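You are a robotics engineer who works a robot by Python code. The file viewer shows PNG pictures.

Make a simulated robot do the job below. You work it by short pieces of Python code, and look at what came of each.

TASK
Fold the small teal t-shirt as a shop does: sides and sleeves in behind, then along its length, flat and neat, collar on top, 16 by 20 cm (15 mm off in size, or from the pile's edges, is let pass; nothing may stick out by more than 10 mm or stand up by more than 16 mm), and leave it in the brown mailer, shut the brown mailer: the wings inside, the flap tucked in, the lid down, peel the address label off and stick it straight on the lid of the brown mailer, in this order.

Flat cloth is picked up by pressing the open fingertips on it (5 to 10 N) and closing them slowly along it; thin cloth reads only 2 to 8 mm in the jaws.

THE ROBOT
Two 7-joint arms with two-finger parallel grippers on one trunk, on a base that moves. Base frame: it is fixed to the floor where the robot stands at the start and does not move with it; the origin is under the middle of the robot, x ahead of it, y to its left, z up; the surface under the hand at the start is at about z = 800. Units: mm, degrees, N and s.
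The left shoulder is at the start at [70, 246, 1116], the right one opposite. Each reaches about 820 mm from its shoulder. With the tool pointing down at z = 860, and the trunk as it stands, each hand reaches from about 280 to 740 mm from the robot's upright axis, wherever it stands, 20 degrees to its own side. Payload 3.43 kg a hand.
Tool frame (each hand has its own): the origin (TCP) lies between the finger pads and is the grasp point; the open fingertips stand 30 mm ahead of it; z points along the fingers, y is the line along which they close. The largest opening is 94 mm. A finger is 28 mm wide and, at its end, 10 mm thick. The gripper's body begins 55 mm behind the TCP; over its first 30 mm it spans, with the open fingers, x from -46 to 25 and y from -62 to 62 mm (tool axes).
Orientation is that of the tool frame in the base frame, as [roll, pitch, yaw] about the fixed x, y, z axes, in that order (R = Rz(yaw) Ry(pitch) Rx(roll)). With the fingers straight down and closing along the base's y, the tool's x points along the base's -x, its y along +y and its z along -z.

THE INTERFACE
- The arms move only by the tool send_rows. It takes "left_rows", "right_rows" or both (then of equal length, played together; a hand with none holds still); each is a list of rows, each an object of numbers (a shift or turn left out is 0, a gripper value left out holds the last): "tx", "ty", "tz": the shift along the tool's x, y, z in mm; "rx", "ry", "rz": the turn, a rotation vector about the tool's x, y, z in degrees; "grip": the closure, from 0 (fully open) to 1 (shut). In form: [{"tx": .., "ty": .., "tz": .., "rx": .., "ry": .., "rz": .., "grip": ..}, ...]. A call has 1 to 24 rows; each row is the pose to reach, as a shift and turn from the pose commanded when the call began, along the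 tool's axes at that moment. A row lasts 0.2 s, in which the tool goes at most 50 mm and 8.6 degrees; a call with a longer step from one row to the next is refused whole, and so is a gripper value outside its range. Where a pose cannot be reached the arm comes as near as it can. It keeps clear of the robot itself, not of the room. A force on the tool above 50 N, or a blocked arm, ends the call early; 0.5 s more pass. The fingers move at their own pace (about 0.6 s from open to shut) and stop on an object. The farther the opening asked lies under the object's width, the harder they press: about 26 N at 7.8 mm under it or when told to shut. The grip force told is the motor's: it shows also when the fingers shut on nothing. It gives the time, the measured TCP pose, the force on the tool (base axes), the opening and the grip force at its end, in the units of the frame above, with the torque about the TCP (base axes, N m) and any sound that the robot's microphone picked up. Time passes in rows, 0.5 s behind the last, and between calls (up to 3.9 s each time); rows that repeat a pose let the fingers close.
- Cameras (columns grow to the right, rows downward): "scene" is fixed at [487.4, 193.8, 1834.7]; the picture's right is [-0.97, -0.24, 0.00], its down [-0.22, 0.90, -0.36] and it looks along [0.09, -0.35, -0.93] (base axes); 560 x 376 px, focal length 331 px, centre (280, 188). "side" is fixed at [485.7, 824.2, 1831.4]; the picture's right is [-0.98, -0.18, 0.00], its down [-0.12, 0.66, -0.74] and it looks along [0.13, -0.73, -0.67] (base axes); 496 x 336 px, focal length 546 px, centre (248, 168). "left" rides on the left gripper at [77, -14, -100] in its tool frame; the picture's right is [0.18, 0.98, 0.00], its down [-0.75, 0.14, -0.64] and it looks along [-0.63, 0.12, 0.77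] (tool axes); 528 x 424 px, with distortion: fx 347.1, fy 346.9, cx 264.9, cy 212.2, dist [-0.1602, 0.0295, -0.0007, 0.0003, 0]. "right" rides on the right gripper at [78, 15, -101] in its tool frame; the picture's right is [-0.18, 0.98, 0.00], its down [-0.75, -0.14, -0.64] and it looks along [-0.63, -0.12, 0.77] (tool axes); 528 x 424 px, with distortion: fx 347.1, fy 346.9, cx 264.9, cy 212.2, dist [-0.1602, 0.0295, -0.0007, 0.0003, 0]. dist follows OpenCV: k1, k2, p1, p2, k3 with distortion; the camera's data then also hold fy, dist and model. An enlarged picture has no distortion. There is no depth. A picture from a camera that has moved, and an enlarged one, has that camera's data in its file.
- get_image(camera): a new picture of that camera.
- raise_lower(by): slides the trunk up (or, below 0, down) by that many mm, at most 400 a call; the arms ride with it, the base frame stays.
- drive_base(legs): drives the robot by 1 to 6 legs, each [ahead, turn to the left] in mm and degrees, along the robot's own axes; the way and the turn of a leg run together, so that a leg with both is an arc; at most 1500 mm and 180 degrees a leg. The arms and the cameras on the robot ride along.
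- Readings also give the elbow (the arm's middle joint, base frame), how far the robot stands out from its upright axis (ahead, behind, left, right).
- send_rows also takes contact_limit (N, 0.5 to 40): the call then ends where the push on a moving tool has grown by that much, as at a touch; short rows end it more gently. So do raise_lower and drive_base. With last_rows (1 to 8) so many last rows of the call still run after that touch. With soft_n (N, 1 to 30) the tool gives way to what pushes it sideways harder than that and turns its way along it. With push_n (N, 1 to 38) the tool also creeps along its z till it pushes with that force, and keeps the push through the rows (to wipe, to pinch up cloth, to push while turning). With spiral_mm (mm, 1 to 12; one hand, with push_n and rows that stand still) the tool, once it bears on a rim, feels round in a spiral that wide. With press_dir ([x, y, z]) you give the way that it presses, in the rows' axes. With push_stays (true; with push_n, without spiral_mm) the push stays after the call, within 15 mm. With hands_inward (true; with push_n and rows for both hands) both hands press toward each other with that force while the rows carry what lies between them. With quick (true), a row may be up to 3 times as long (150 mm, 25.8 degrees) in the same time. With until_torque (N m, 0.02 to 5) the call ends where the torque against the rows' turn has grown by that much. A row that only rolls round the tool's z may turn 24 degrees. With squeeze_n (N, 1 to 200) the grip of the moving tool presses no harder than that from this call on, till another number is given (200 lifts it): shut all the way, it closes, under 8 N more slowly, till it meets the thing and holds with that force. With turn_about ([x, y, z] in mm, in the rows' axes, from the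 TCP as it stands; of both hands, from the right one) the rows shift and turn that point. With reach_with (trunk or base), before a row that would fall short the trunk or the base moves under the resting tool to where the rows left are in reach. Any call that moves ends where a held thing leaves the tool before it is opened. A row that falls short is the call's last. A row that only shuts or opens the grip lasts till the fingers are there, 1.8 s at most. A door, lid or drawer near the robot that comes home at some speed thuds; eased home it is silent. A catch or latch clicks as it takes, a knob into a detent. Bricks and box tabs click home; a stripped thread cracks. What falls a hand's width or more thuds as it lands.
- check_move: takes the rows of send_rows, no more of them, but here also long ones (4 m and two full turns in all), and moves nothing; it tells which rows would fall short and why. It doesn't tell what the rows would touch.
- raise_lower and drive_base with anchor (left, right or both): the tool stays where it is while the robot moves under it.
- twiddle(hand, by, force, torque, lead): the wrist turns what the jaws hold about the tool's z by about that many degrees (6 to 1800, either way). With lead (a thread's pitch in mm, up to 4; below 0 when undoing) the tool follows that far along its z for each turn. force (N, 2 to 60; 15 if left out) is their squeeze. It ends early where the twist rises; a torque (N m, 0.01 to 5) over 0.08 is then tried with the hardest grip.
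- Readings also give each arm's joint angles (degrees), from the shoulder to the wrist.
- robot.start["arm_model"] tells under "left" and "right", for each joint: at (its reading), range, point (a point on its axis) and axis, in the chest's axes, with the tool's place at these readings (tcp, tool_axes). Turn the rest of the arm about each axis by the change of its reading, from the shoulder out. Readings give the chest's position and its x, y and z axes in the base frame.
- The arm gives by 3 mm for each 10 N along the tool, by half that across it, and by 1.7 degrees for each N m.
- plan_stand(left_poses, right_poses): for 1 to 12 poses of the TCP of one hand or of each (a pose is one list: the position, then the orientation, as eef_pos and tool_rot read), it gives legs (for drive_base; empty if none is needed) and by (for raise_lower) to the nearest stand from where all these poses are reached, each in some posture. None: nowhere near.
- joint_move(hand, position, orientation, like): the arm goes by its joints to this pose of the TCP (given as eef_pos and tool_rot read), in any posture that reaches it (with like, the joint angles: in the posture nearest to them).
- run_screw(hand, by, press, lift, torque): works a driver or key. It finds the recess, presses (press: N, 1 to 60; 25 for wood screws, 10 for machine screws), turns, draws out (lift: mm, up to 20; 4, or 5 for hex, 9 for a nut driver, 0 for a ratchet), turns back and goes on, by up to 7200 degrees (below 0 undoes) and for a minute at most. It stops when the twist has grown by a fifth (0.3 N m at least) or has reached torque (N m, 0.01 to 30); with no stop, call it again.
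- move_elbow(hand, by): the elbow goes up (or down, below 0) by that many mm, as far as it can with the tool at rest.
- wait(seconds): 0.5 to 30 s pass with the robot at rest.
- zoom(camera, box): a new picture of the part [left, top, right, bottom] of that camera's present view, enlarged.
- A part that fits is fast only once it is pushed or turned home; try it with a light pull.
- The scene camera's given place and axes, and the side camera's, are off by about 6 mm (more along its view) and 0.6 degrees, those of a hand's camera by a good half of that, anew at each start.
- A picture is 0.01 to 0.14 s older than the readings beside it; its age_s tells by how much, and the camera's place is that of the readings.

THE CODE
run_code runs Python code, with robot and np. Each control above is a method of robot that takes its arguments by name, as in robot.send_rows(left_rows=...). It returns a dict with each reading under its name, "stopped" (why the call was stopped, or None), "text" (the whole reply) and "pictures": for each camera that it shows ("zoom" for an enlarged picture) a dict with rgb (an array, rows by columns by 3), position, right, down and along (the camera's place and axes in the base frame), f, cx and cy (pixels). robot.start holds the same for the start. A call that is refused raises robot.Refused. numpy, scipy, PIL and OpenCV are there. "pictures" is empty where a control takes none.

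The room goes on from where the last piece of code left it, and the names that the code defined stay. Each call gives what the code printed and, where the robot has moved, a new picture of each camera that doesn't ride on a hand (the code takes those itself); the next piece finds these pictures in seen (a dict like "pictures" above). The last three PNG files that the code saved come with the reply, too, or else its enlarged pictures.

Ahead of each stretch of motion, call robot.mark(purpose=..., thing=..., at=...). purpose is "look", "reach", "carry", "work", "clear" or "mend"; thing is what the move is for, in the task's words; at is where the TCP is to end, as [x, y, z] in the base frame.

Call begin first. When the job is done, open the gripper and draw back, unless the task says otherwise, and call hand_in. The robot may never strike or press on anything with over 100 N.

Request:
begin()

```text
The code runs in /workdir/runs/start0.
clock: 0.0
left_eef_pos: [418.9, 65.4, 1085.6]
left_tool_rot: [180.0, 0.1, -180.0]
left_ft_force: [0.0, 0.0, 0.0]
left_wrist_torque: [0.0, 0.0, 0.0]
left_grip_width: 93.9
left_finger_force: 0.1
left_joint angles: [151.8, 20.0, 49.8, 106.2, -10.8, -85.9, 80.4]
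left_elbow: [219.0, 324.0, 1354.0]
right_eef_pos: [464.3, -362.5, 1123.2]
right_tool_rot: [-180.0, 0.0, -179.9]
right_ft_force: [0.0, 0.0, 0.0]
right_wrist_torque: [0.0, 0.0, 0.0]
right_grip_width: 93.9
right_finger_force: 0.0
right_joint angles: [119.4, 68.0, 86.6, 98.0, 46.1, 146.2, 153.8]
right_elbow: [189.0, -504.0, 1182.0]
trunk travel left (down, up): [-696.0, 144.0]
robot x, y, heading: [0.1, -3.0, 0.0]
stands out: [520.0, 270.0, 400.0, 570.0]
chest position: [0.1, -0.2, 1116.4]
chest axes: [[1.0, 0.0, -0.0002], [0.0, 1.0, 0.0002], [0.0002, -0.0002, 1.0]]
at 0 s; pictures: scene, side
```

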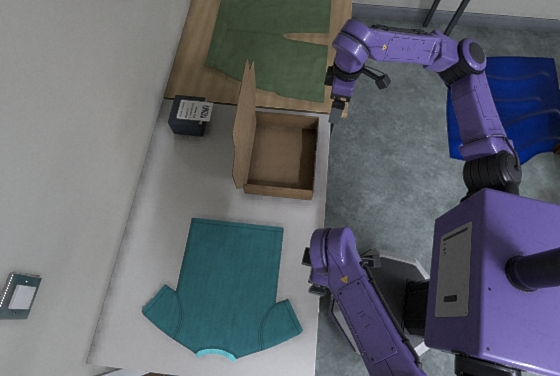

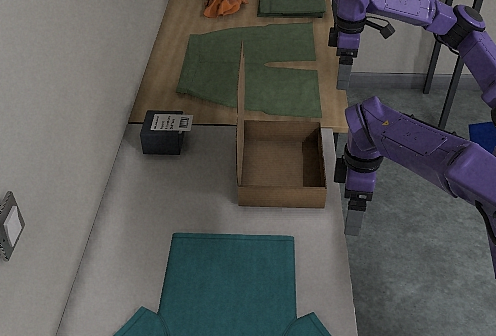

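```python
import numpy as np, cv2, json
from PIL import Image
print({k:(v if k not in('pictures',) else list(v.keys())) for k,v in robot.start.items() if k!='text'})
for c in ['scene','side']:
    p=robot.start['pictures'][c]
    print(c,{k:v for k,v in p.items() if k!='rgb'})
def save(p,name,s=1):
    im=Image.fromarray(p['rgb'] if isinstance(p,dict) else p)
    if s!=1: im=im.resize((int(im.width*s),int(im.height*s)),Image.LANCZOS)
    im.save(name)
z1=robot.zoom(camera='scene',box=[130,200,320,376])['pictures']['zoom']
z2=robot.zoom(camera='scene',box=[200,50,350,210])['pictures']['zoom']
z3=robot.zoom(camera='side',box=[210,30,350,220])['pictures']['zoom']
for z in (z1,z2,z3): print(z['rgb'].shape,{k:v for k,v in z.items() if k!='rgb'})
save(z1,'z1.png');save(z2,'z2.png');save(z3,'z3.png')
```

```text
{'stopped': None, 'clock': 0.0, 'left_eef_pos': [418.9, 65.4, 1085.6], 'left_tool_rot': [180.0, 0.1, -180.0], 'left_ft_force': [0.0, 0.0, 0.0], 'left_wrist_torque': [0.0, 0.0, 0.0], 'left_grip_width': 93.9, 'left_finger_force': 0.1, 'left_joint angles': [151.8, 20.0, 49.8, 106.2, -10.8, -85.9, 80.4], 'left_elbow': [219.0, 324.0, 1354.0], 'right_eef_pos': [464.3, -362.5, 1123.2], 'right_tool_rot': [-180.0, 0.0, -179.9], 'right_ft_force': [0.0, 0.0, 0.0], 'right_wrist_torque': [0.0, 0.0, 0.0], 'right_grip_width': 93.9, 'right_finger_force': 0.0, 'right_joint angles': [119.4, 68.0, 86.6, 98.0, 46.1, 146.2, 153.8], 'right_elbow': [189.0, -504.0, 1182.0], 'trunk travel left (down, up)': [-696.0, 144.0], 'robot x, y, heading': [0.1, -3.0, 0.0], 'stands out': [520.0, 270.0, 400.0, 570.0], 'chest position': [0.1, -0.2, 1116.4], 'chest axes': [[1.0, 0.0, -0.0002], [0.0, 1.0, 0.0002], [0.0002, -0.0002, 1.0]], 'pictures': ['scene', 'right', 'left', 'side'], 'arm_model': {'left':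 {'at': [151.77, 20.05, 49.81, 106.21, -10.8, -85.92, 80.38], 'range': [[-66.0, 170.0], [-23.0, 147.0], [-147.0, 147.0], [2.0, 144.0], [-164.0, 164.0], [-164.0, 164.0], [-172.0, 172.0]], 'point': [[69.8, 177.2, 0.1], [69.8, 246.4, 0.0], [108.4, 276.2, 71.9], [219.0, 324.5, 237.5], [295.3, 244.3, 228.1], [418.3, 65.8, 159.3], [418.4, 65.8, 104.3]], 'axis': [[0.0, -1.0, 0.0002], [-0.8812, 0.0001, 0.4728], [-0.4442, -0.3429, -0.8277], [0.5685, 0.6061, -0.5562], [-0.541, 0.7848, 0.3023], [-0.8547, -0.144, 0.4987], [-0.0018, 0.0003, 1.0]], 'slides': [False, False, False, False, False, False, False], 'tcp': [418.6, 65.7, -30.7], 'tool_axes': [[-1.0, 0.0008, -0.0018], [0.0008, 1.0, -0.0003], [0.0018, -0.0003, -1.0]]}, 'right': {'at': [119.36, 67.96, 86.61, 97.97, 46.1, 146.17, 153.79], 'range': [[-66.0, 170.0], [-23.0, 147.0], [-147.0, 147.0], [2.0, 144.0], [-164.0, 164.0], [-164.0, 164.0], [-172.0, 172.0]], 'point': [[69.8, -176.9, 0.1], [69.8, -246.1, 0.1], [98.2, -326.6, 16.1], [189.3, -503.4, 65.4], [286.0, -475.6, 112.4], [463.9, -362.0, 197.2], [463.9, -362.0, 142.2]], 'axis': [[0.0, -1.0, 0.0002], [0.4905, -0.0001, -0.8714], [0.327, -0.9269, 0.1842], [-0.4419, 0.0223, 0.8968], [0.7819, 0.4995, 0.3729], [0.3821, 0.7768, -0.5005], [0.0008, -0.0009, -1.0]], 'slides': [False, False, False, False, False, False, False], 'tcp': [464.0, -362.1, 7.2], 'tool_axes': [[-1.0, -0.001, -0.0008], [-0.001, 1.0, -0.0009], [0.0008, -0.0009, -1.0]]}}}
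scene {'position': array([ 487.4,  193.8, 1834.7]), 'right': array([-0.971 , -0.2392,  0.    ]), 'down': array([-0.2229,  0.9046, -0.3634]), 'along': array([ 0.0869, -0.3528, -0.9316]), 'f': 330.8, 'cx': 280.0, 'cy': 188.0, 'age_s': 0.036}
side {'position': array([ 485.7,  824.2, 1831.4]), 'right': array([-0.9845, -0.1756,  0.    ]), 'down': array([-0.1174,  0.6581, -0.7437]), 'along': array([ 0.1306, -0.7321, -0.6685]), 'f': 546.0, 'cx': 248.0, 'cy': 168.0, 'age_s': 0.084}
(376, 560, 3) {'position': array([ 487.4,  193.8, 1834.7]), 'right': array([-0.971 , -0.2392,  0.    ]), 'down': array([-0.2229,  0.9046, -0.3634]), 'along': array([ 0.0869, -0.3528, -0.9316]), 'f': 706.7, 'cx': 397.5, 'cy': -25.6, 'age_s': 0.036}
(376, 560, 3) {'position': array([ 487.4,  193.8, 1834.7]), 'right': array([-0.971 , -0.2392,  0.    ]), 'down': array([-0.2229,  0.9046, -0.3634]), 'along': array([ 0.0869, -0.3528, -0.9316]), 'f': 777.3, 'cx': 291.8, 'cy': 324.3, 'age_s': 0.036}
(336, 496, 3) {'position': array([ 485.7,  824.2, 1831.4]), 'right': array([-0.9845, -0.1756,  0.    ]), 'down': array([-0.1174,  0.6581, -0.7437]), 'along': array([ 0.1306, -0.7321, -0.6685]), 'f': 965.6, 'cx': 191.4, 'cy': 244.0, 'age_s': 0.084}
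at 0 s; pictures: z1.png, z2.png, z3.png
```

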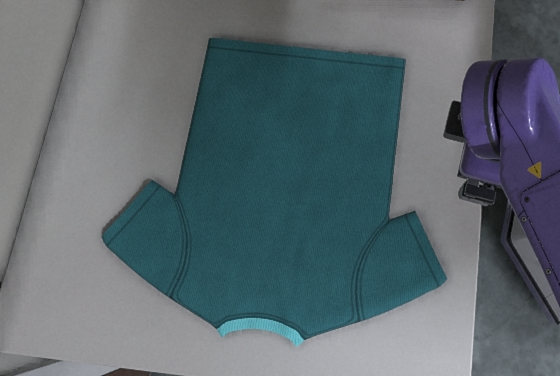

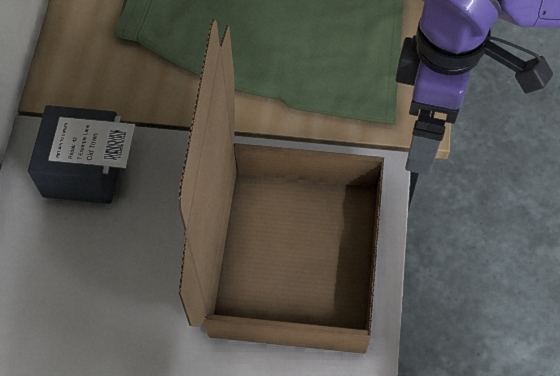

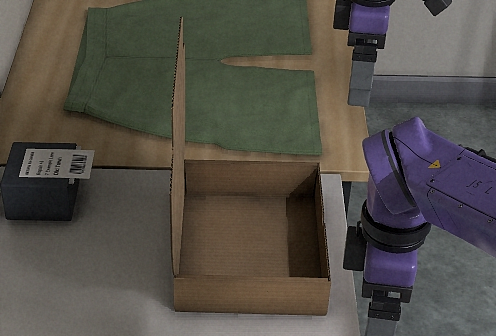

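```python
L0=robot.get_image(camera='left')['pictures']['left']
R0=robot.get_image(camera='right')['pictures']['right']
for z in (L0,R0): print(z['rgb'].shape,{k:v for k,v in z.items() if k!='rgb'})
save(L0,'l.png',2);save(R0,'r.png',2)
z=robot.zoom(camera='scene',box=[215,50,300,130])['pictures']['zoom'];save(z,'z1.png',2)
```

```text
(424, 528, 3) {'position': array([ 340.6,   51.5, 1186.7]), 'right': array([-1.843e-01,  9.829e-01,  3.000e-04]), 'down': array([0.754 , 0.1412, 0.6416]), 'along': array([ 0.6305,  0.1186, -0.7671]), 'f': 347.1, 'cx': 264.9, 'cy': 212.2, 'fy': 346.9, 'dist': array([-0.1602,  0.0295, -0.0007,  0.0003,  0.    ]), 'model': 'radial', 'age_s': 0.016}
(424, 528, 3) {'position': array([ 386.5, -348.5, 1224.7]), 'right': array([ 1.822e-01,  9.833e-01, -7.000e-04]), 'down': array([ 0.7547, -0.1394,  0.6411]), 'along': array([ 0.6303, -0.1173, -0.7675]), 'f': 347.1, 'cx': 264.9, 'cy': 212.2, 'fy': 346.9, 'dist': array([-0.1602,  0.0295, -0.0007,  0.0003,  0.    ]), 'model': 'radial', 'age_s': 0.022}
at 0 s; pictures: l.png, r.png, z1.png
```

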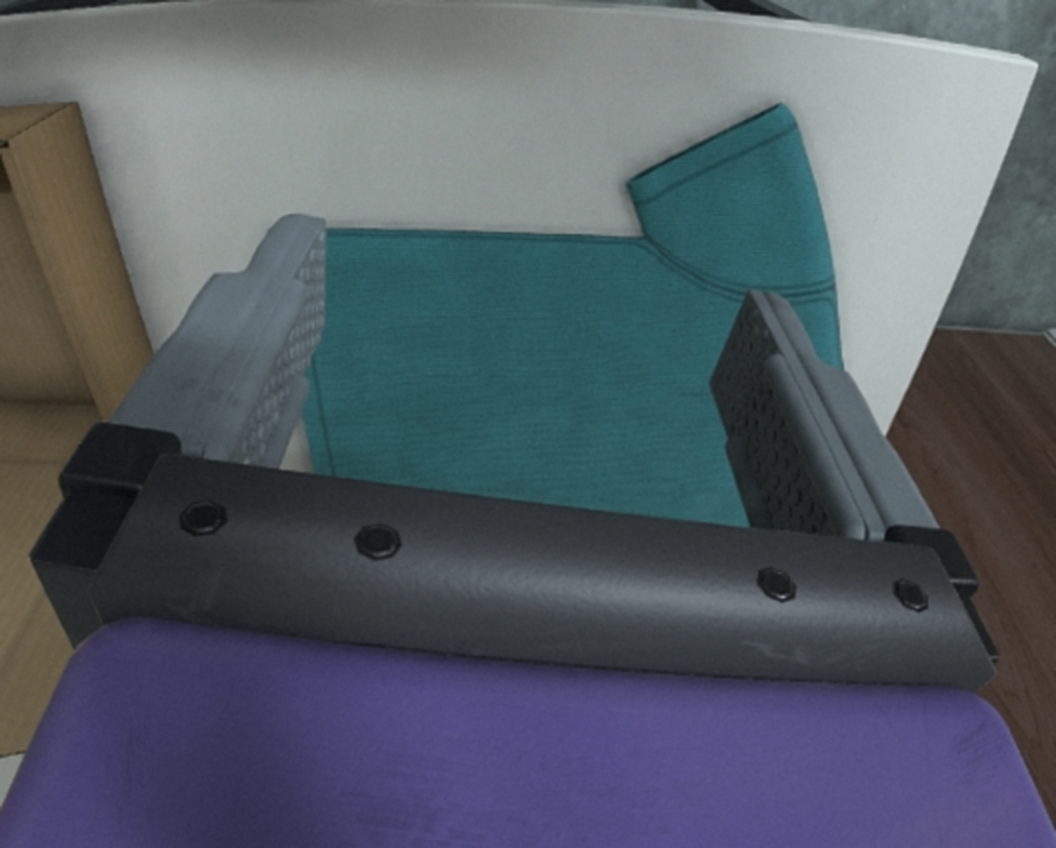

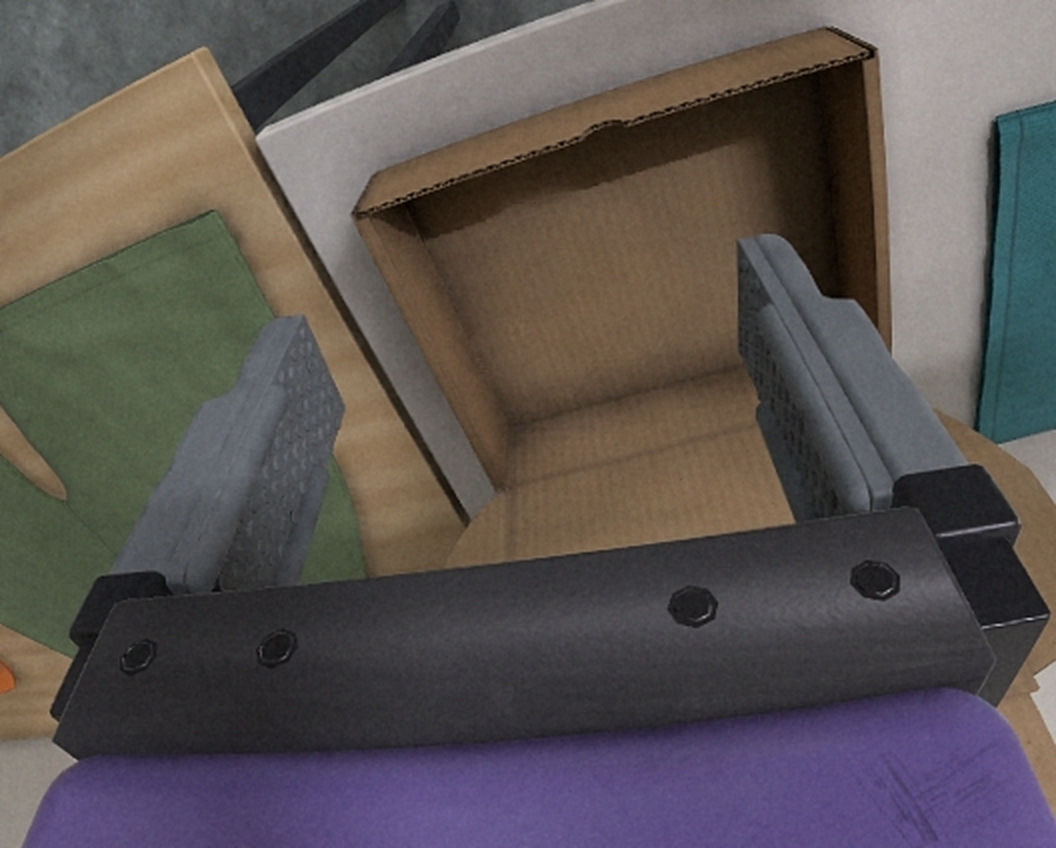

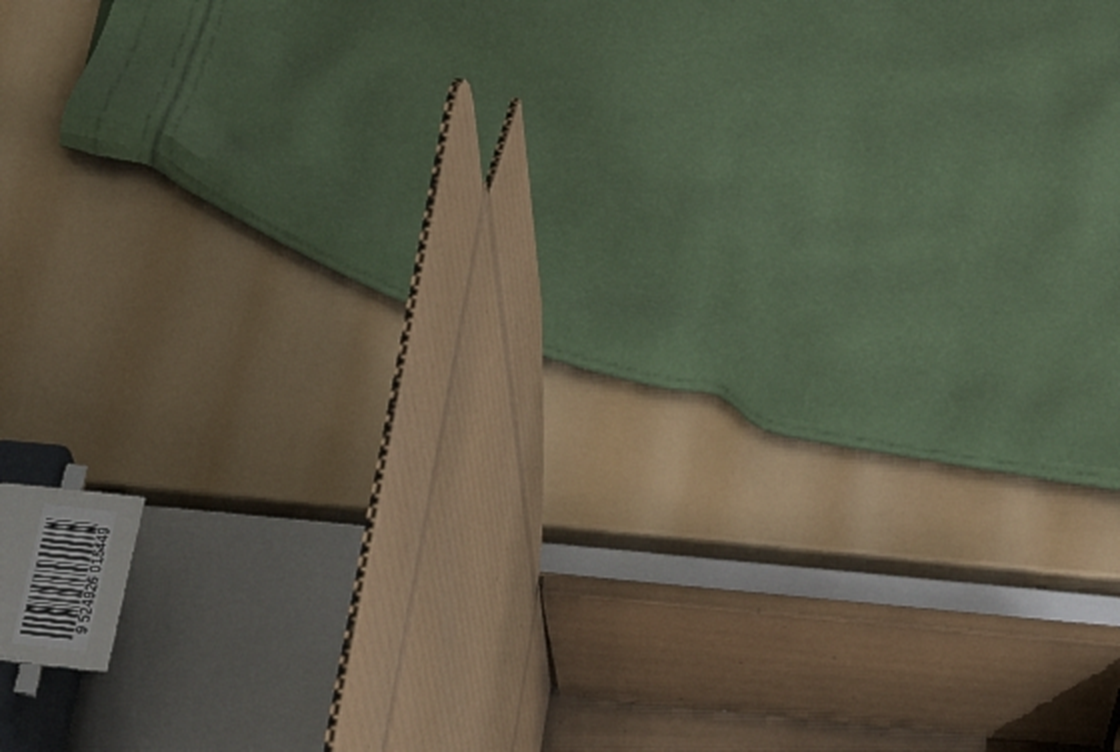

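```python
def ray(p,u,v):
    if 'dist' in p and p.get('dist') is not None:
        K=np.array([[p['f'],0,p['cx']],[0,p.get('fy',p['f']),p['cy']],[0,0,1.]])
        x,y=cv2.undistortPointsIter(np.array([[[u,v]]],float),K,np.array(p['dist'],float),None,None,(3,50,1e-8))[0,0]
    else: x,y=(u-p['cx'])/p['f'],(v-p['cy'])/p['f']
    d=np.array(p['along'])+x*np.array(p['right'])+y*np.array(p['down'])
    return np.array(p['position'],float),d/np.linalg.norm(d)
def onz(p,u,v,z=800):
    o,d=ray(p,u,v); return o+d*(z-o[2])/d[2]
def onplane(p,u,v,P,n):
    o,d=ray(p,u,v); n=np.array(n,float); return o+d*((np.array(P)-o)@n)/(d@n)
def proj(p,X):
    X=np.array(X,float)-p['position']
    zc=X@p['along']; x=X@p['right']/zc; y=X@p['down']/zc
    if 'dist' in p and p.get('dist') is not None:
        k1,k2,p1,p2,k3=p['dist']; r2=x*x+y*y; f=1+k1*r2+k2*r2*r2+k3*r2**3
        x,y=x*f+2*p1*x*y+p2*(r2+2*x*x), y*f+p1*(r2+2*y*y)+2*p2*x*y
        return np.stack([p['f']*x+p['cx'],p.get('fy',p['f'])*y+p['cy']],-1)
    return np.stack([p['f']*x+p['cx'],p['f']*y+p['cy']],-1)
def tri(obs):
    A=np.zeros((3,3));b=np.zeros(3);rs=[]
    for p,u,v in obs:
        o,d=ray(p,u,v);M=np.eye(3)-np.outer(d,d);A+=M;b+=M@o;rs.append((M,o))
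    X=np.linalg.solve(A,b)
    return X.round(1),[round(float(np.linalg.norm(M@(X-o))),1) for M,o in rs]
def rect(p,x0,x1,y0,y1,z=800,s=2,grid=50,name=None,pts=None):
    # up = +x, left = +y
    xs=x1-np.arange(int((x1-x0)*s))/s; ys=y1-np.arange(int((y1-y0)*s))/s
    X,Y=np.meshgrid(xs,ys,indexing='ij')
    uv=proj(p,np.stack([X,Y,np.full_like(X,z)],-1)).astype(np.float32)
    im=cv2.remap(np.ascontiguousarray(p['rgb']),uv[...,0],uv[...,1],cv2.INTER_CUBIC)
    if grid:
        ov=im.copy()
        for x in range(int(np.ceil(x0/grid))*grid,int(x1)+1,grid):
            r=int(round((x1-x)*s)); cv2.line(ov,(0,r),(im.shape[1],r),(255,255,0),1); cv2.putText(im,str(x),(2,r-2),0,0.4,(255,60,60),1);cv2.putText(ov,str(x),(2,r-2),0,0.4,(255,60,60),1)
        for y in range(int(np.ceil(y0/grid))*grid,int(y1)+1,grid):
            c=int(round((y1-y)*s)); cv2.line(ov,(c,0),(c,im.shape[0]),(255,255,0),1); cv2.putText(im,str(y),(c+2,12),0,0.4,(255,60,60),1);cv2.putText(ov,str(y),(c+2,12),0,0.4,(255,60,60),1)
        im=cv2.addWeighted(im,0.75,ov,0.25,0)
    if pts is not None:
        for q in pts: cv2.circle(im,(int(round((y1-q[1])*s)),int(round((x1-q[0])*s))),3,(255,0,0),1)
    if name: Image.fromarray(im).save(name)
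    return im
S0=robot.get_image(camera='scene')['pictures']['scene']
D0=robot.get_image(camera='side')['pictures']['side']
Z1=z1;Z2=z2;Z3=z3
rect(Z1,330,950,-100,480,s=1.8,name='a.png')
rect(D0,330,1000,-500,300,s=1.4,name='b.png')
rect(L0,330,950,-100,480,s=1.8,name='c.png')
```

```text
at 0 s; pictures: a.png, b.png, c.png
```

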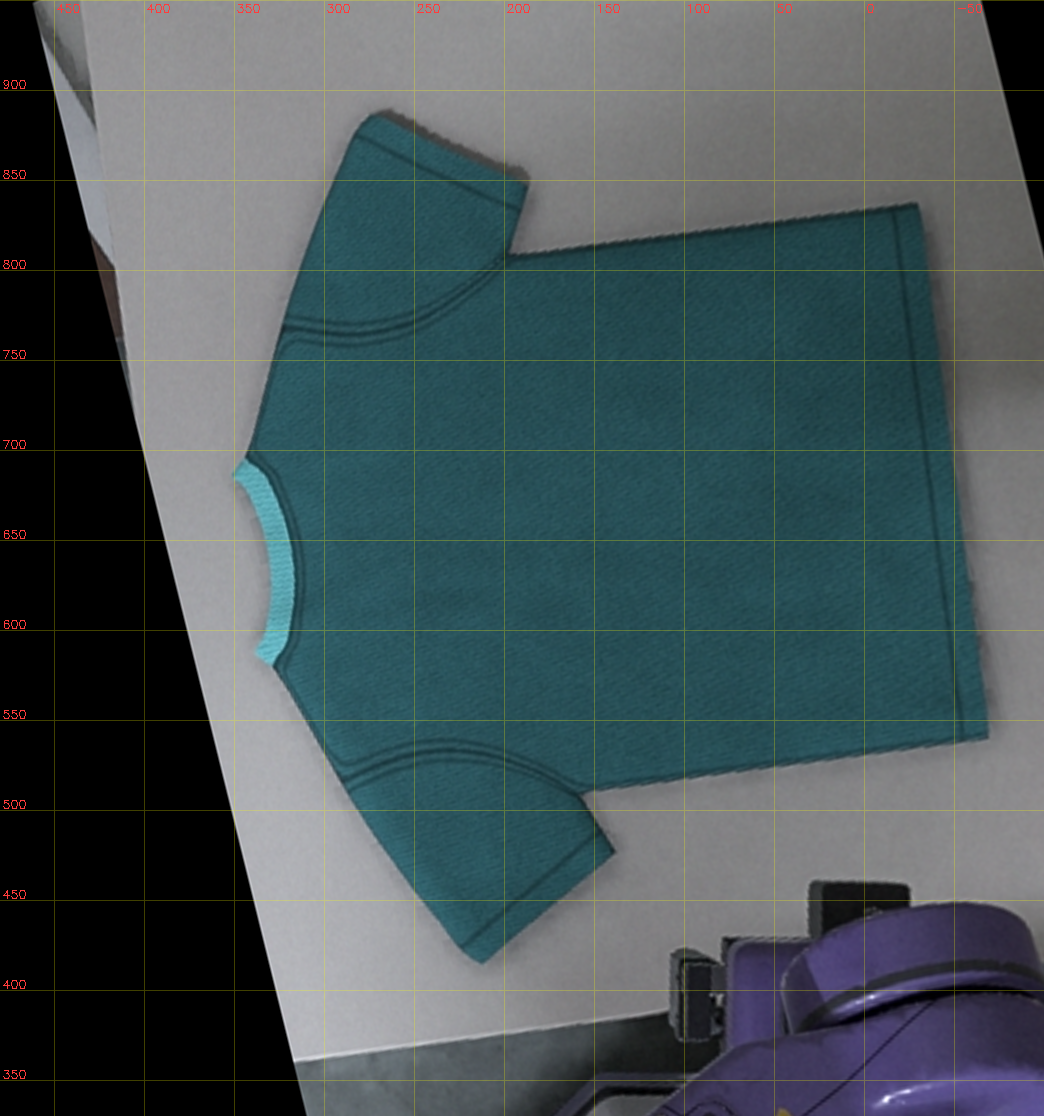

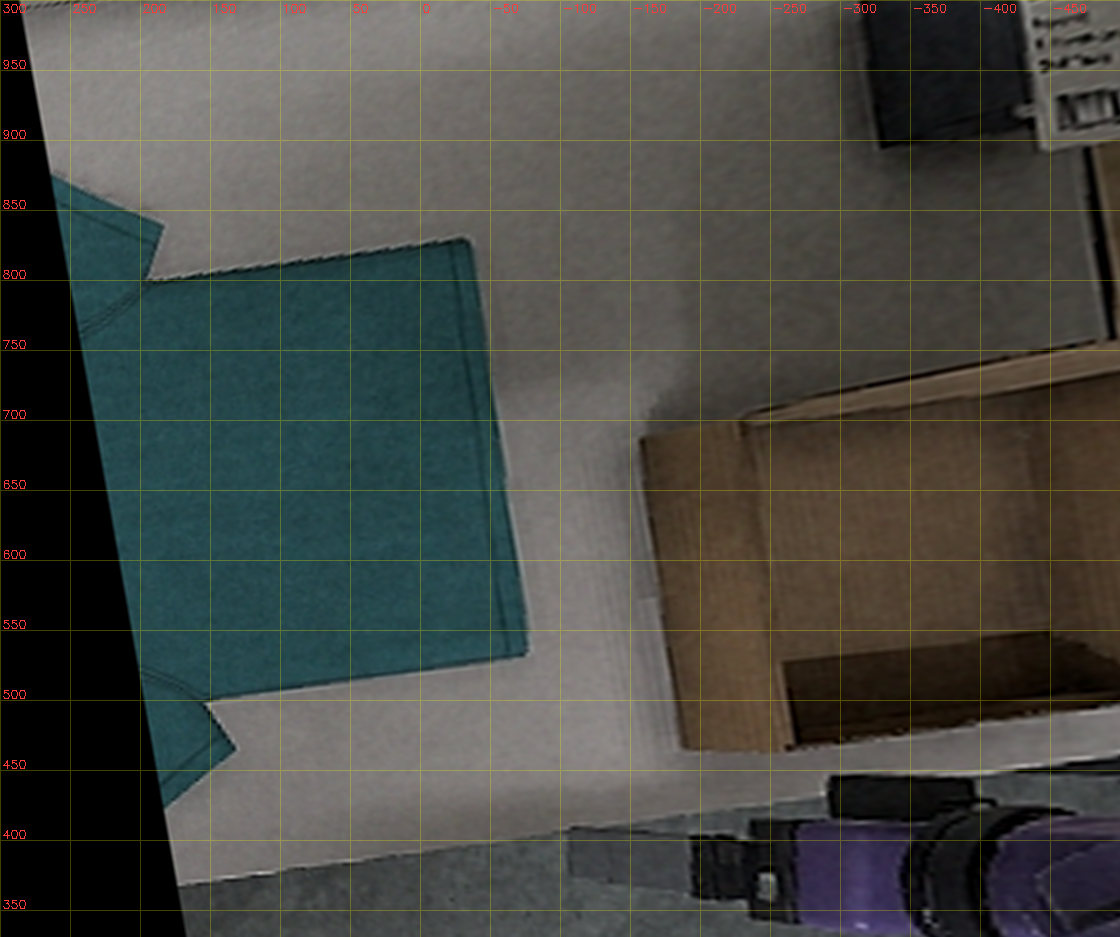

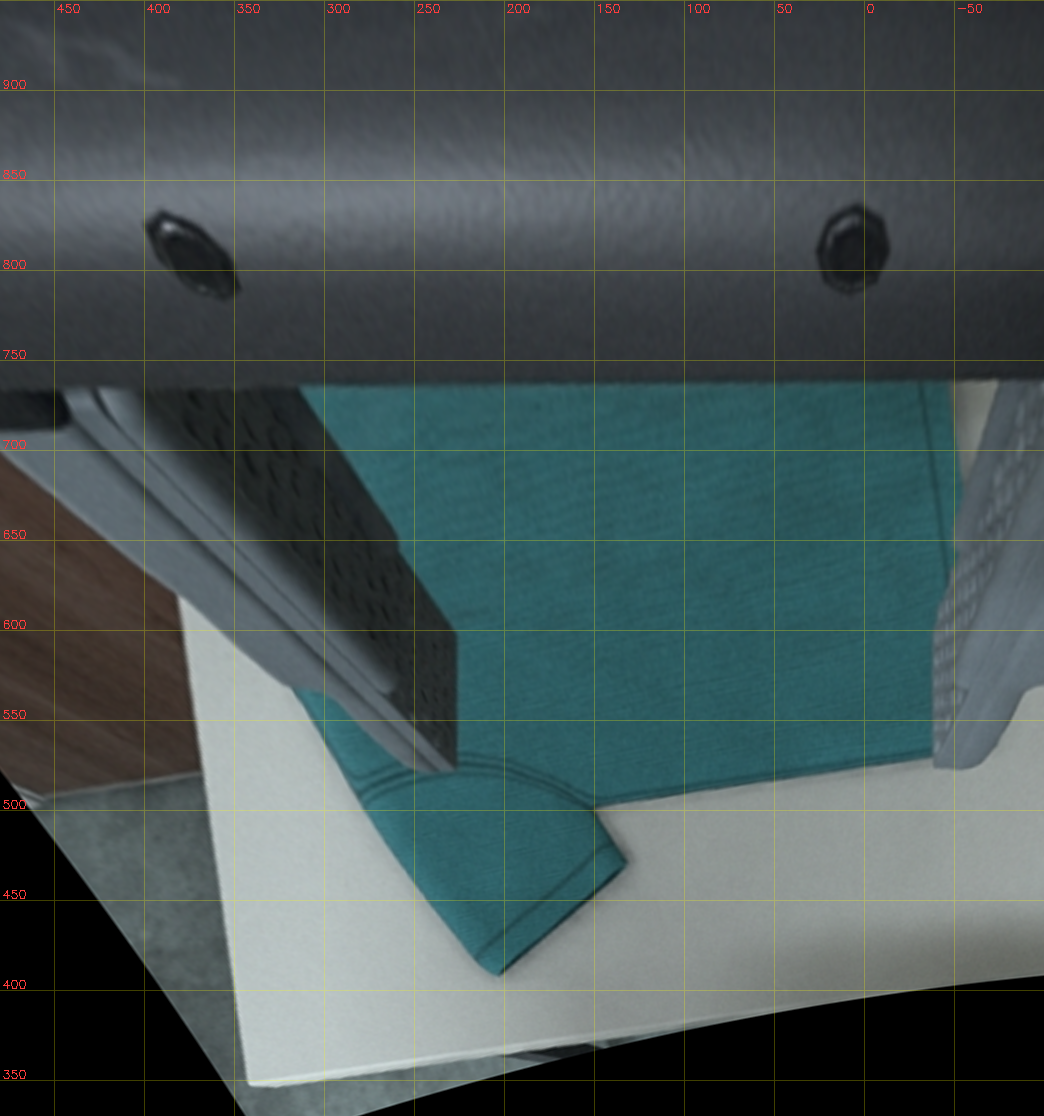

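```python
def zm(cam,box): return robot.zoom(camera=cam,box=[float(b) for b in box])['pictures']['zoom']
Zc=zm('scene',[170,314,263,376]); save(Zc,'a.png',2)
Zl=zm('scene',[150,85,240,145]); Zl2=zm('side',[125,100,208,160])
save(np.vstack([Zl['rgb'][:,:496],Zl2['rgb']]),'b.png',2)
Zs=zm('left',[290,30,440,170]); save(Zs,'c.png',2)
```

```text
at 0 s; pictures: a.png, b.png, c.png
```

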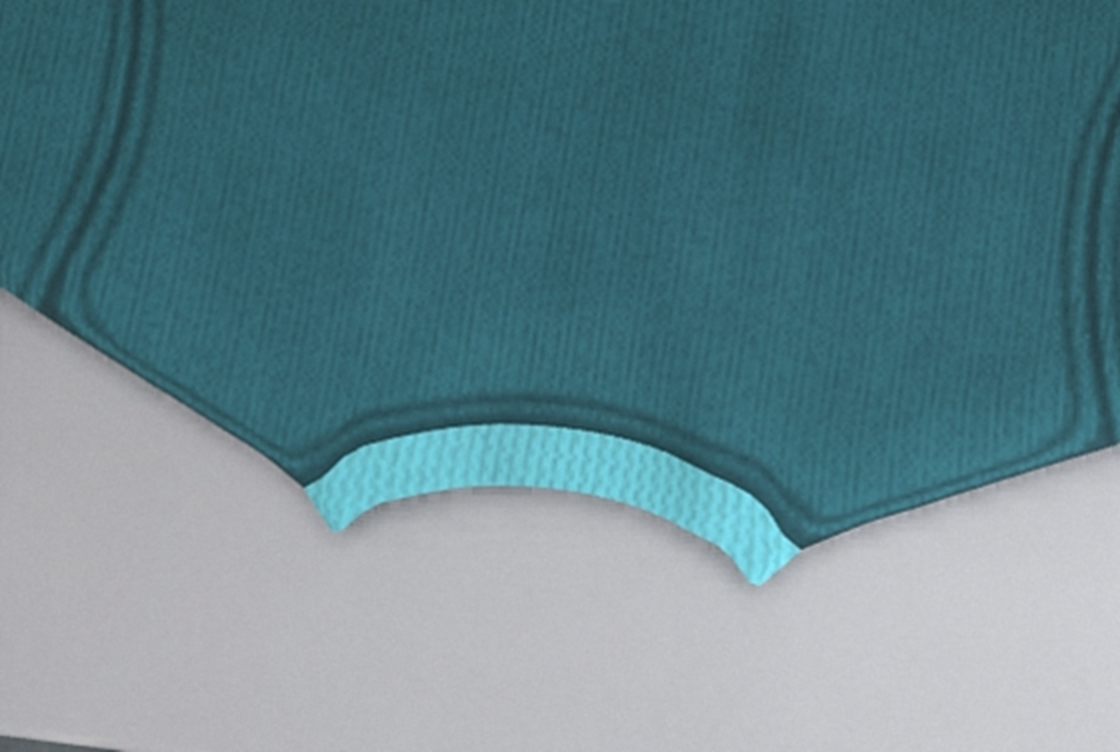

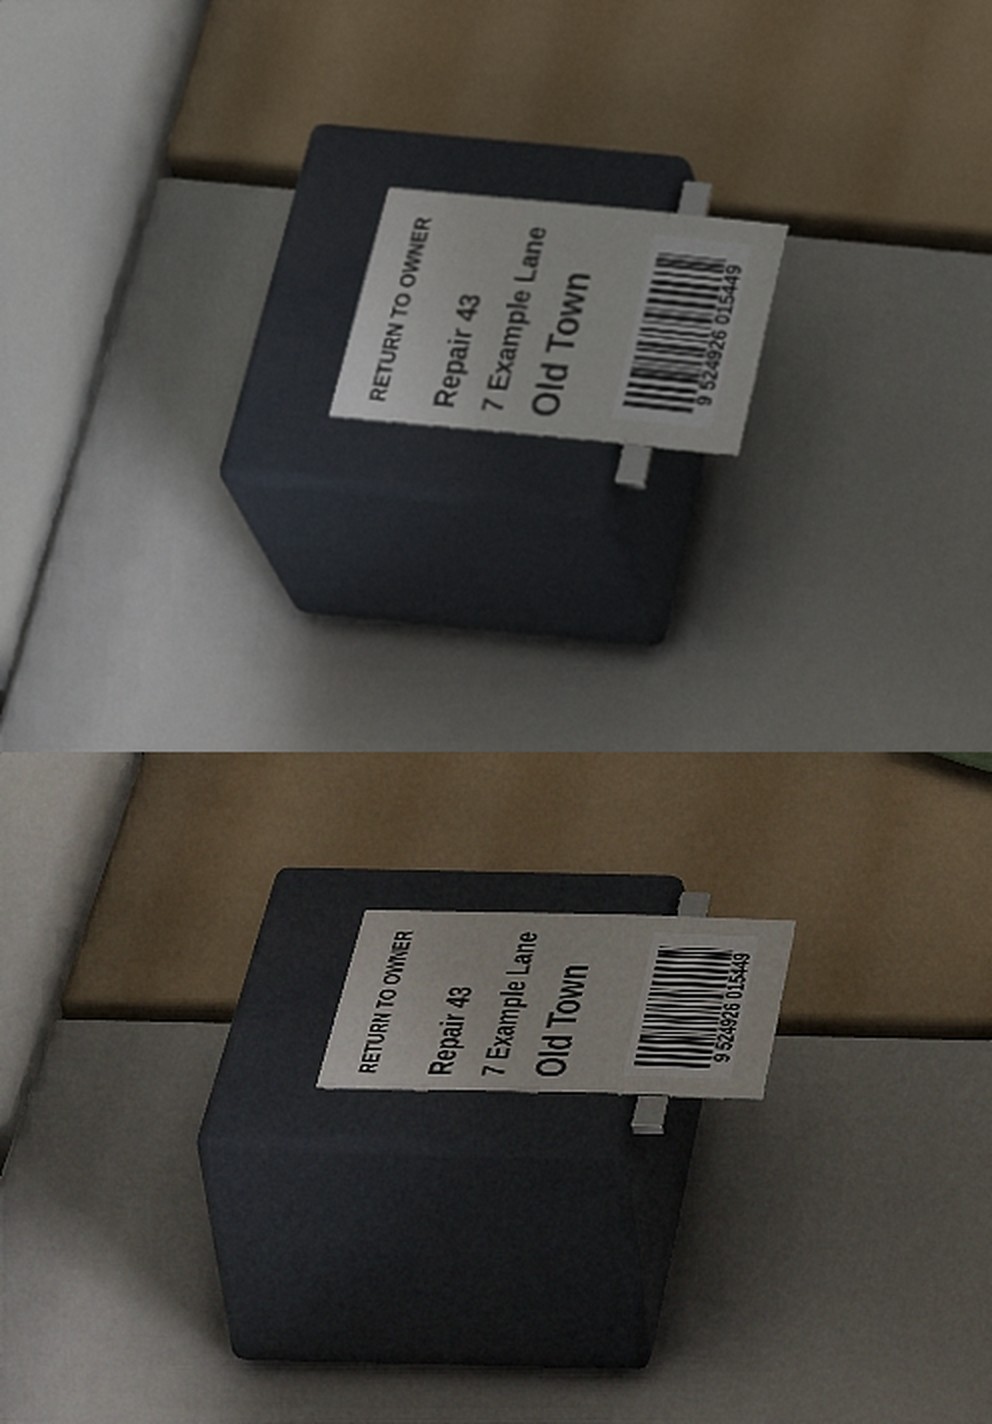

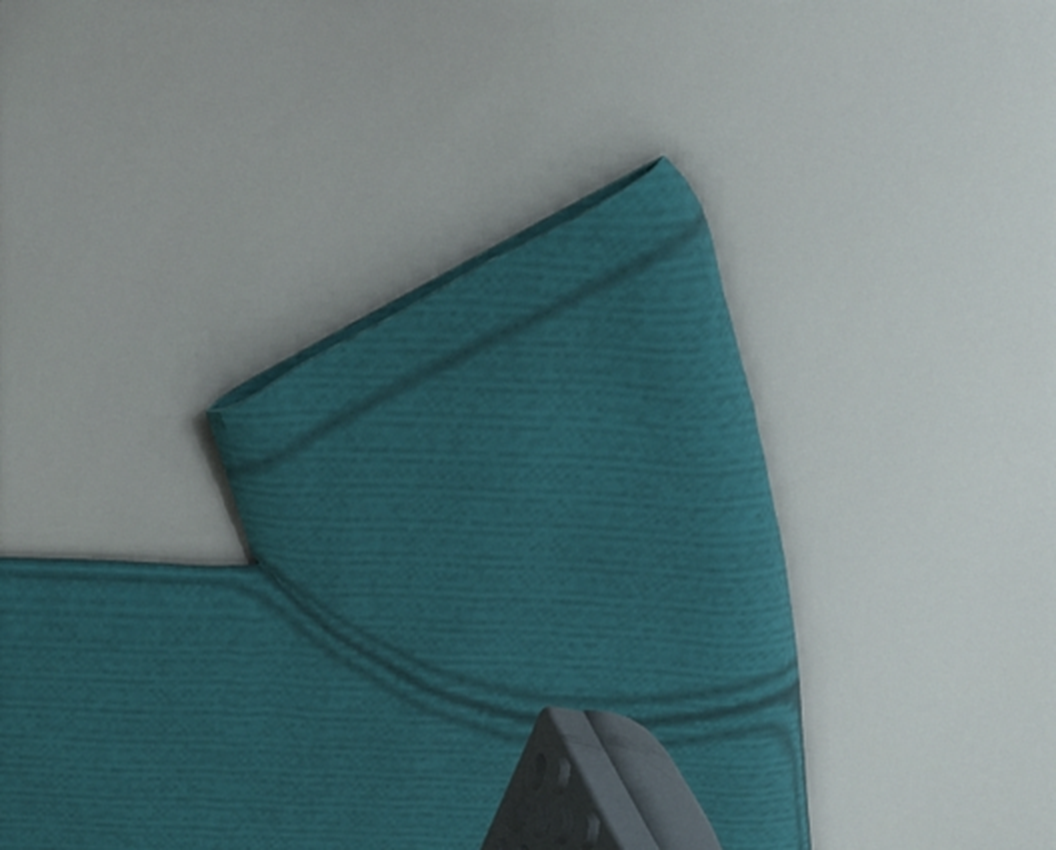

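```python
from scipy.spatial.transform import Rotation as Rot
def RM(rpy): return Rot.from_euler('xyz',rpy,degrees=True).as_matrix()
def RPY(R): return Rot.from_matrix(R).as_euler('xyz',degrees=True)
st=robot.start
def toolpts(st,h,P): return np.array(st[h+'_eef_pos'])+np.array(P,float)@RM(st[h+'_tool_rot']).T
def draw(p,P,s=2,col=(255,0,0),im=None):
    if im is None: im=np.array(Image.fromarray(p['rgb']).resize((p['rgb'].shape[1]*s,p['rgb'].shape[0]*s),Image.LANCZOS))
    for u,v in np.atleast_2d(proj(p,P)):
        cv2.circle(im,(int(round((u+.5)*s-.5)),int(round((v+.5)*s-.5))),2,col,-1)
    return im
tips=[[a,b,30] for a in(-14,14) for b in(-47,47,-57,57)]
Zlt=zm('left',[100,70,450,300]);Zrt=zm('right',[100,70,450,300])
save(draw(Zlt,toolpts(st,'left',tips)),'a.png')
save(draw(Zrt,toolpts(st,'right',tips)),'b.png')
Zg=zm('side',[310,150,400,250]);Zg2=zm('side',[310,10,400,110])
a=draw(Zg,toolpts(st,'left',tips));b=draw(Zg2,toolpts(st,'right',tips))
save(np.hstack([a[:,200:800],b[:,200:800]]),'c.png')
```

```text
at 0 s; pictures: a.png, b.png, c.png
```

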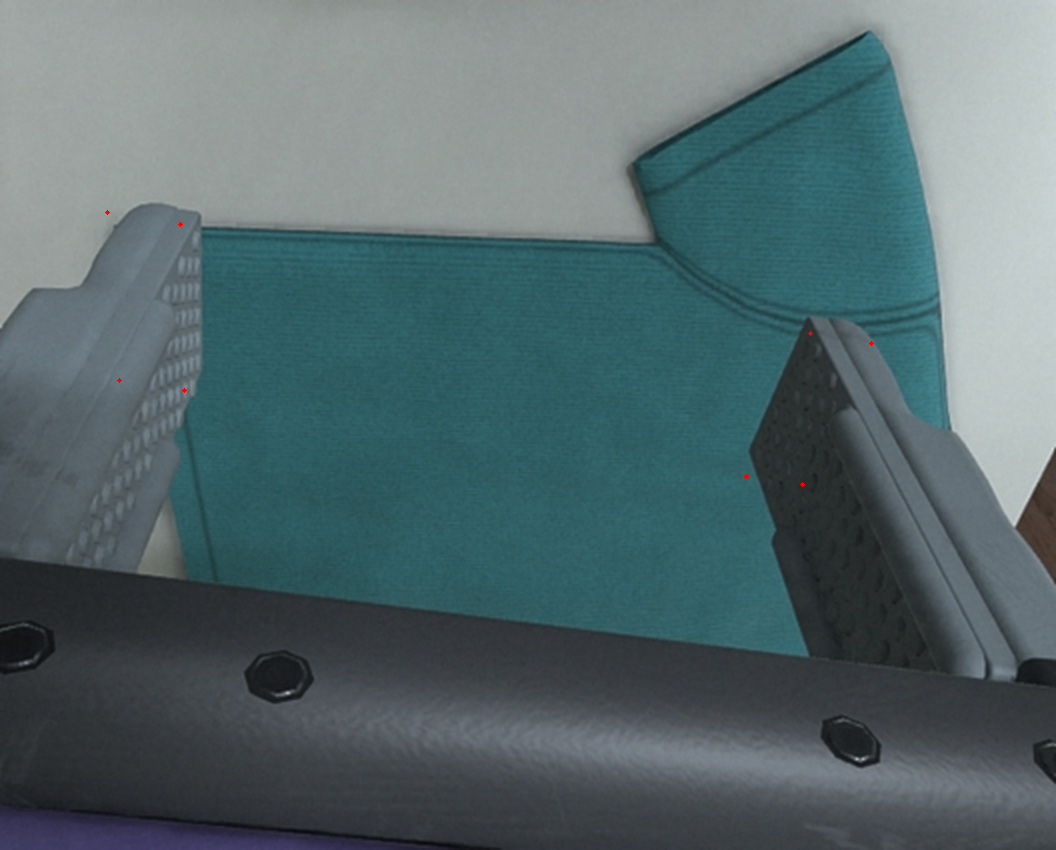

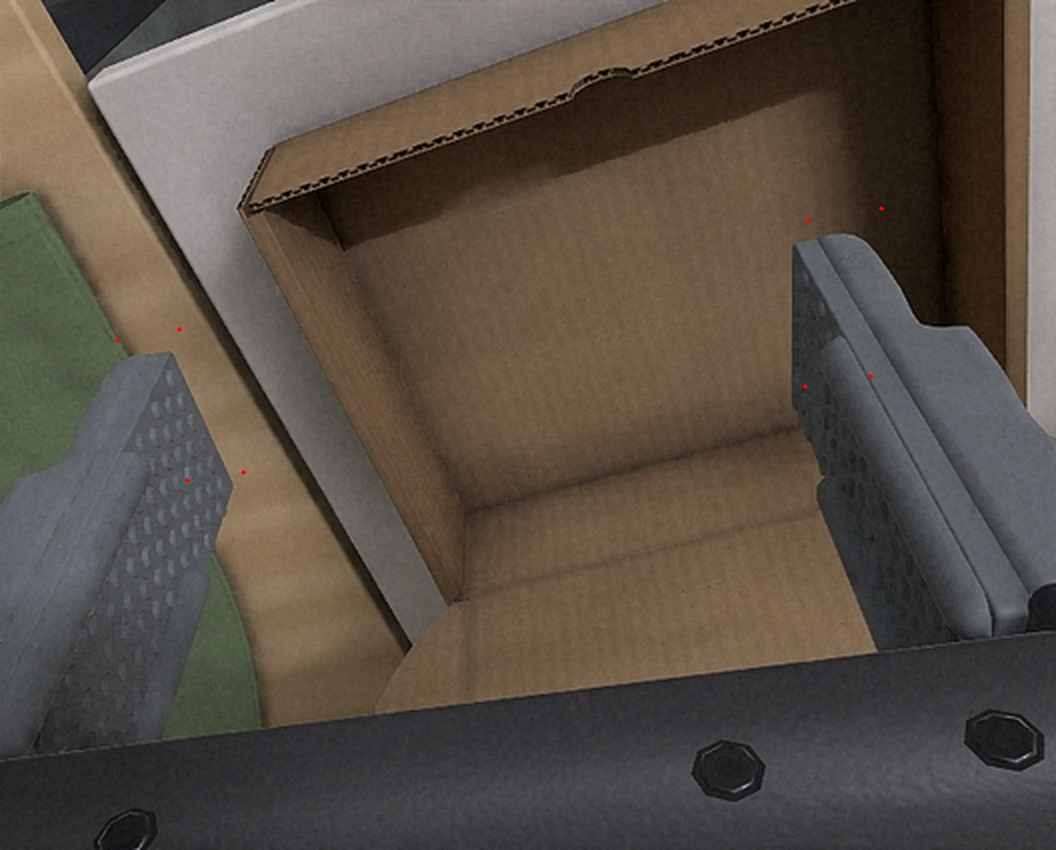

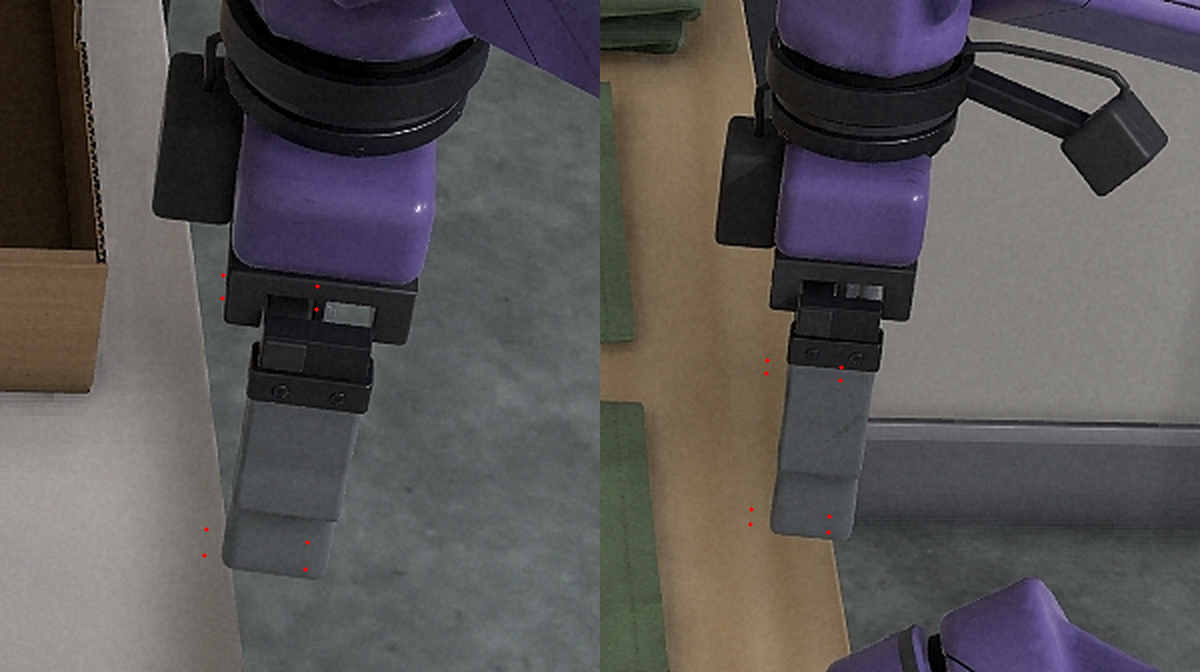

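```python
Bs=zm('scene',[222,105,330,205]); save(Bs,'a.png',2)
Bd=zm('side',[225,112,345,212]); save(Bd,'b.png',2)
Br=zm('right',[110,0,528,270]); save(Br,'c.png',2)
```

```text
at 0 s; pictures: a.png, b.png, c.png
```

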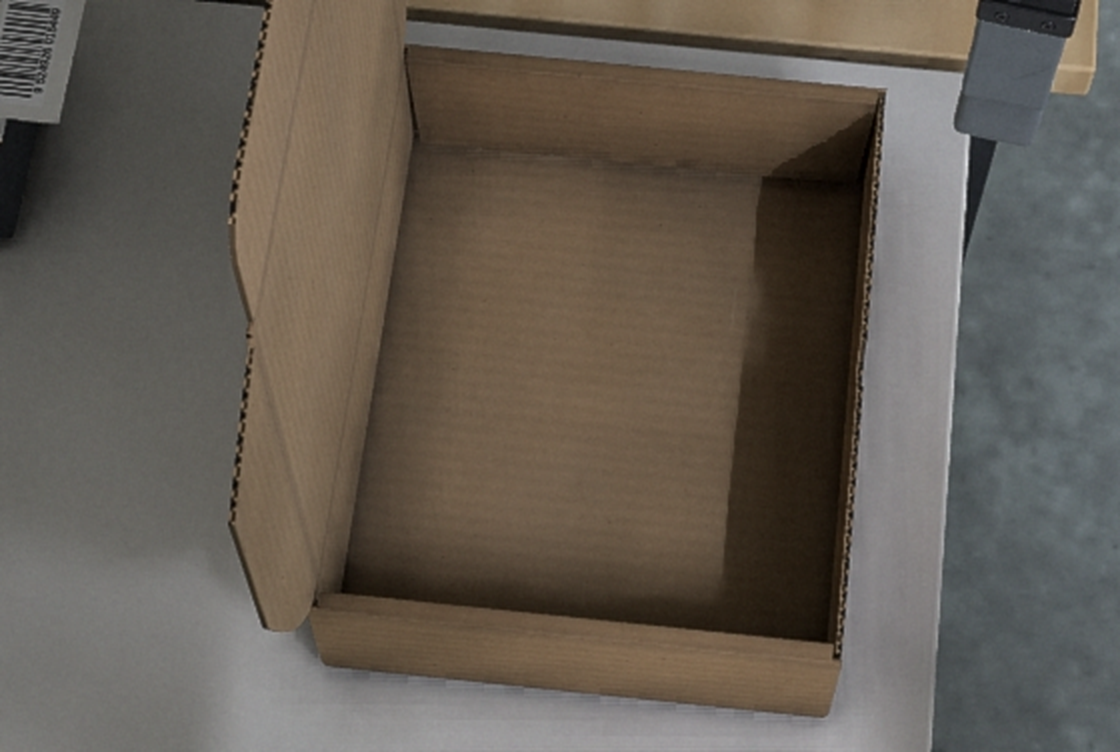

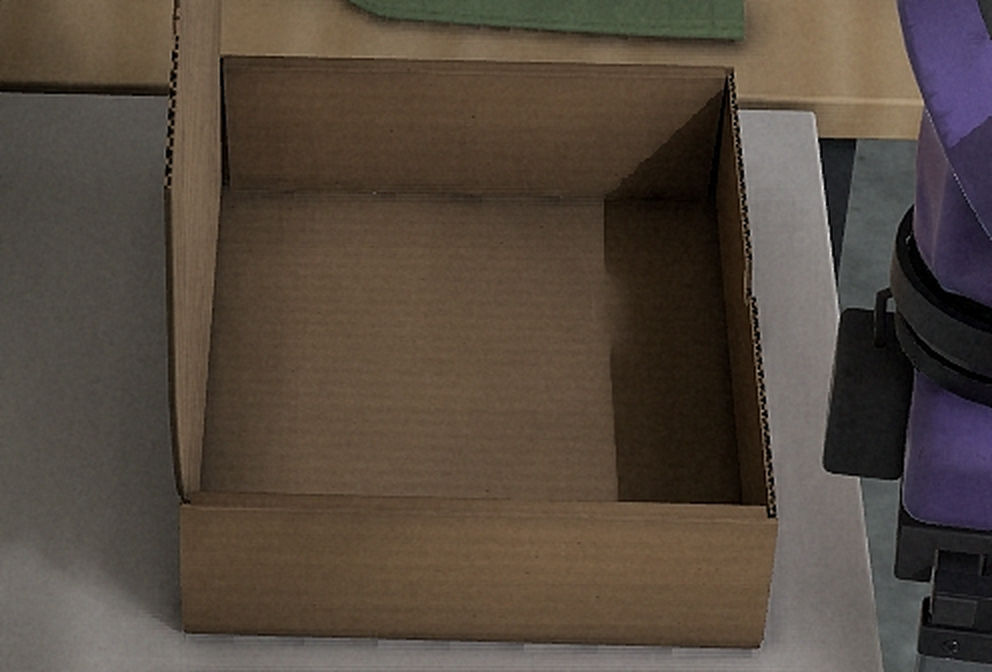

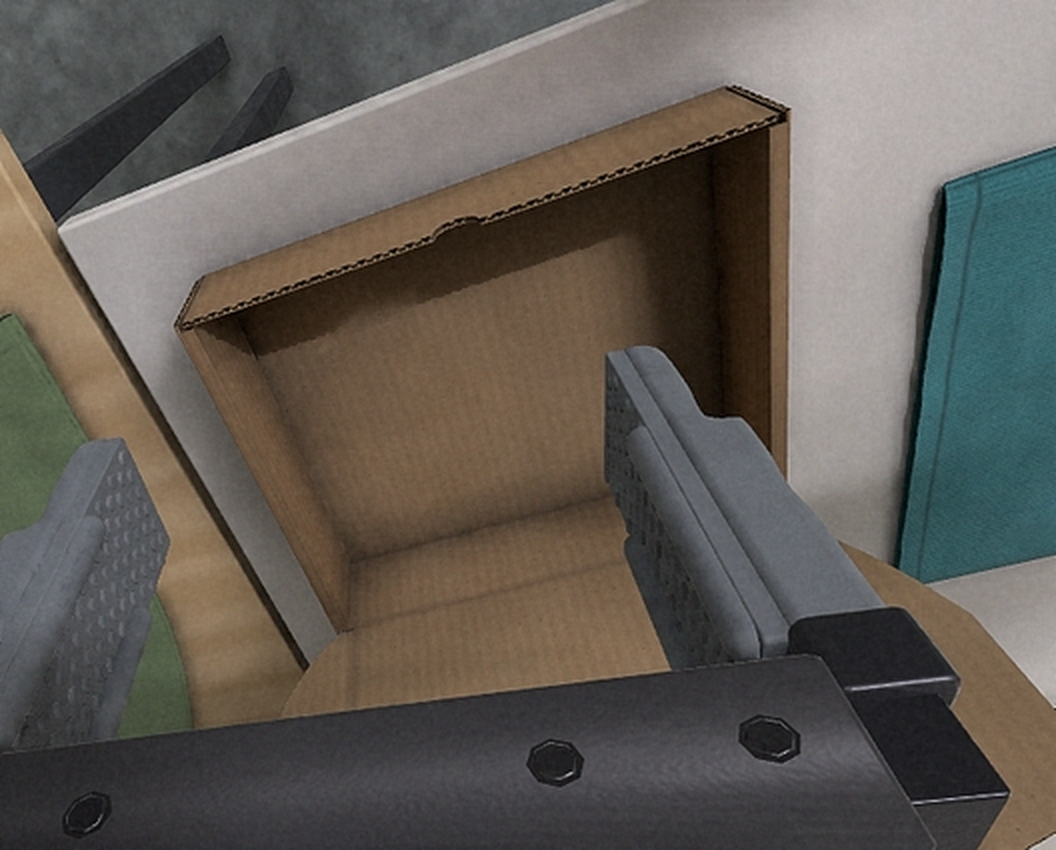

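```python
Ss=zm('scene',[135,205,335,365]); save(Ss,'a.png',2)
Sd=zm('side',[105,215,365,336]); save(Sd,'b.png',2)
Sl=zm('left',[0,0,528,260]); save(Sl,'c.png',2)
```

```text
at 0 s; pictures: a.png, b.png, c.png
```

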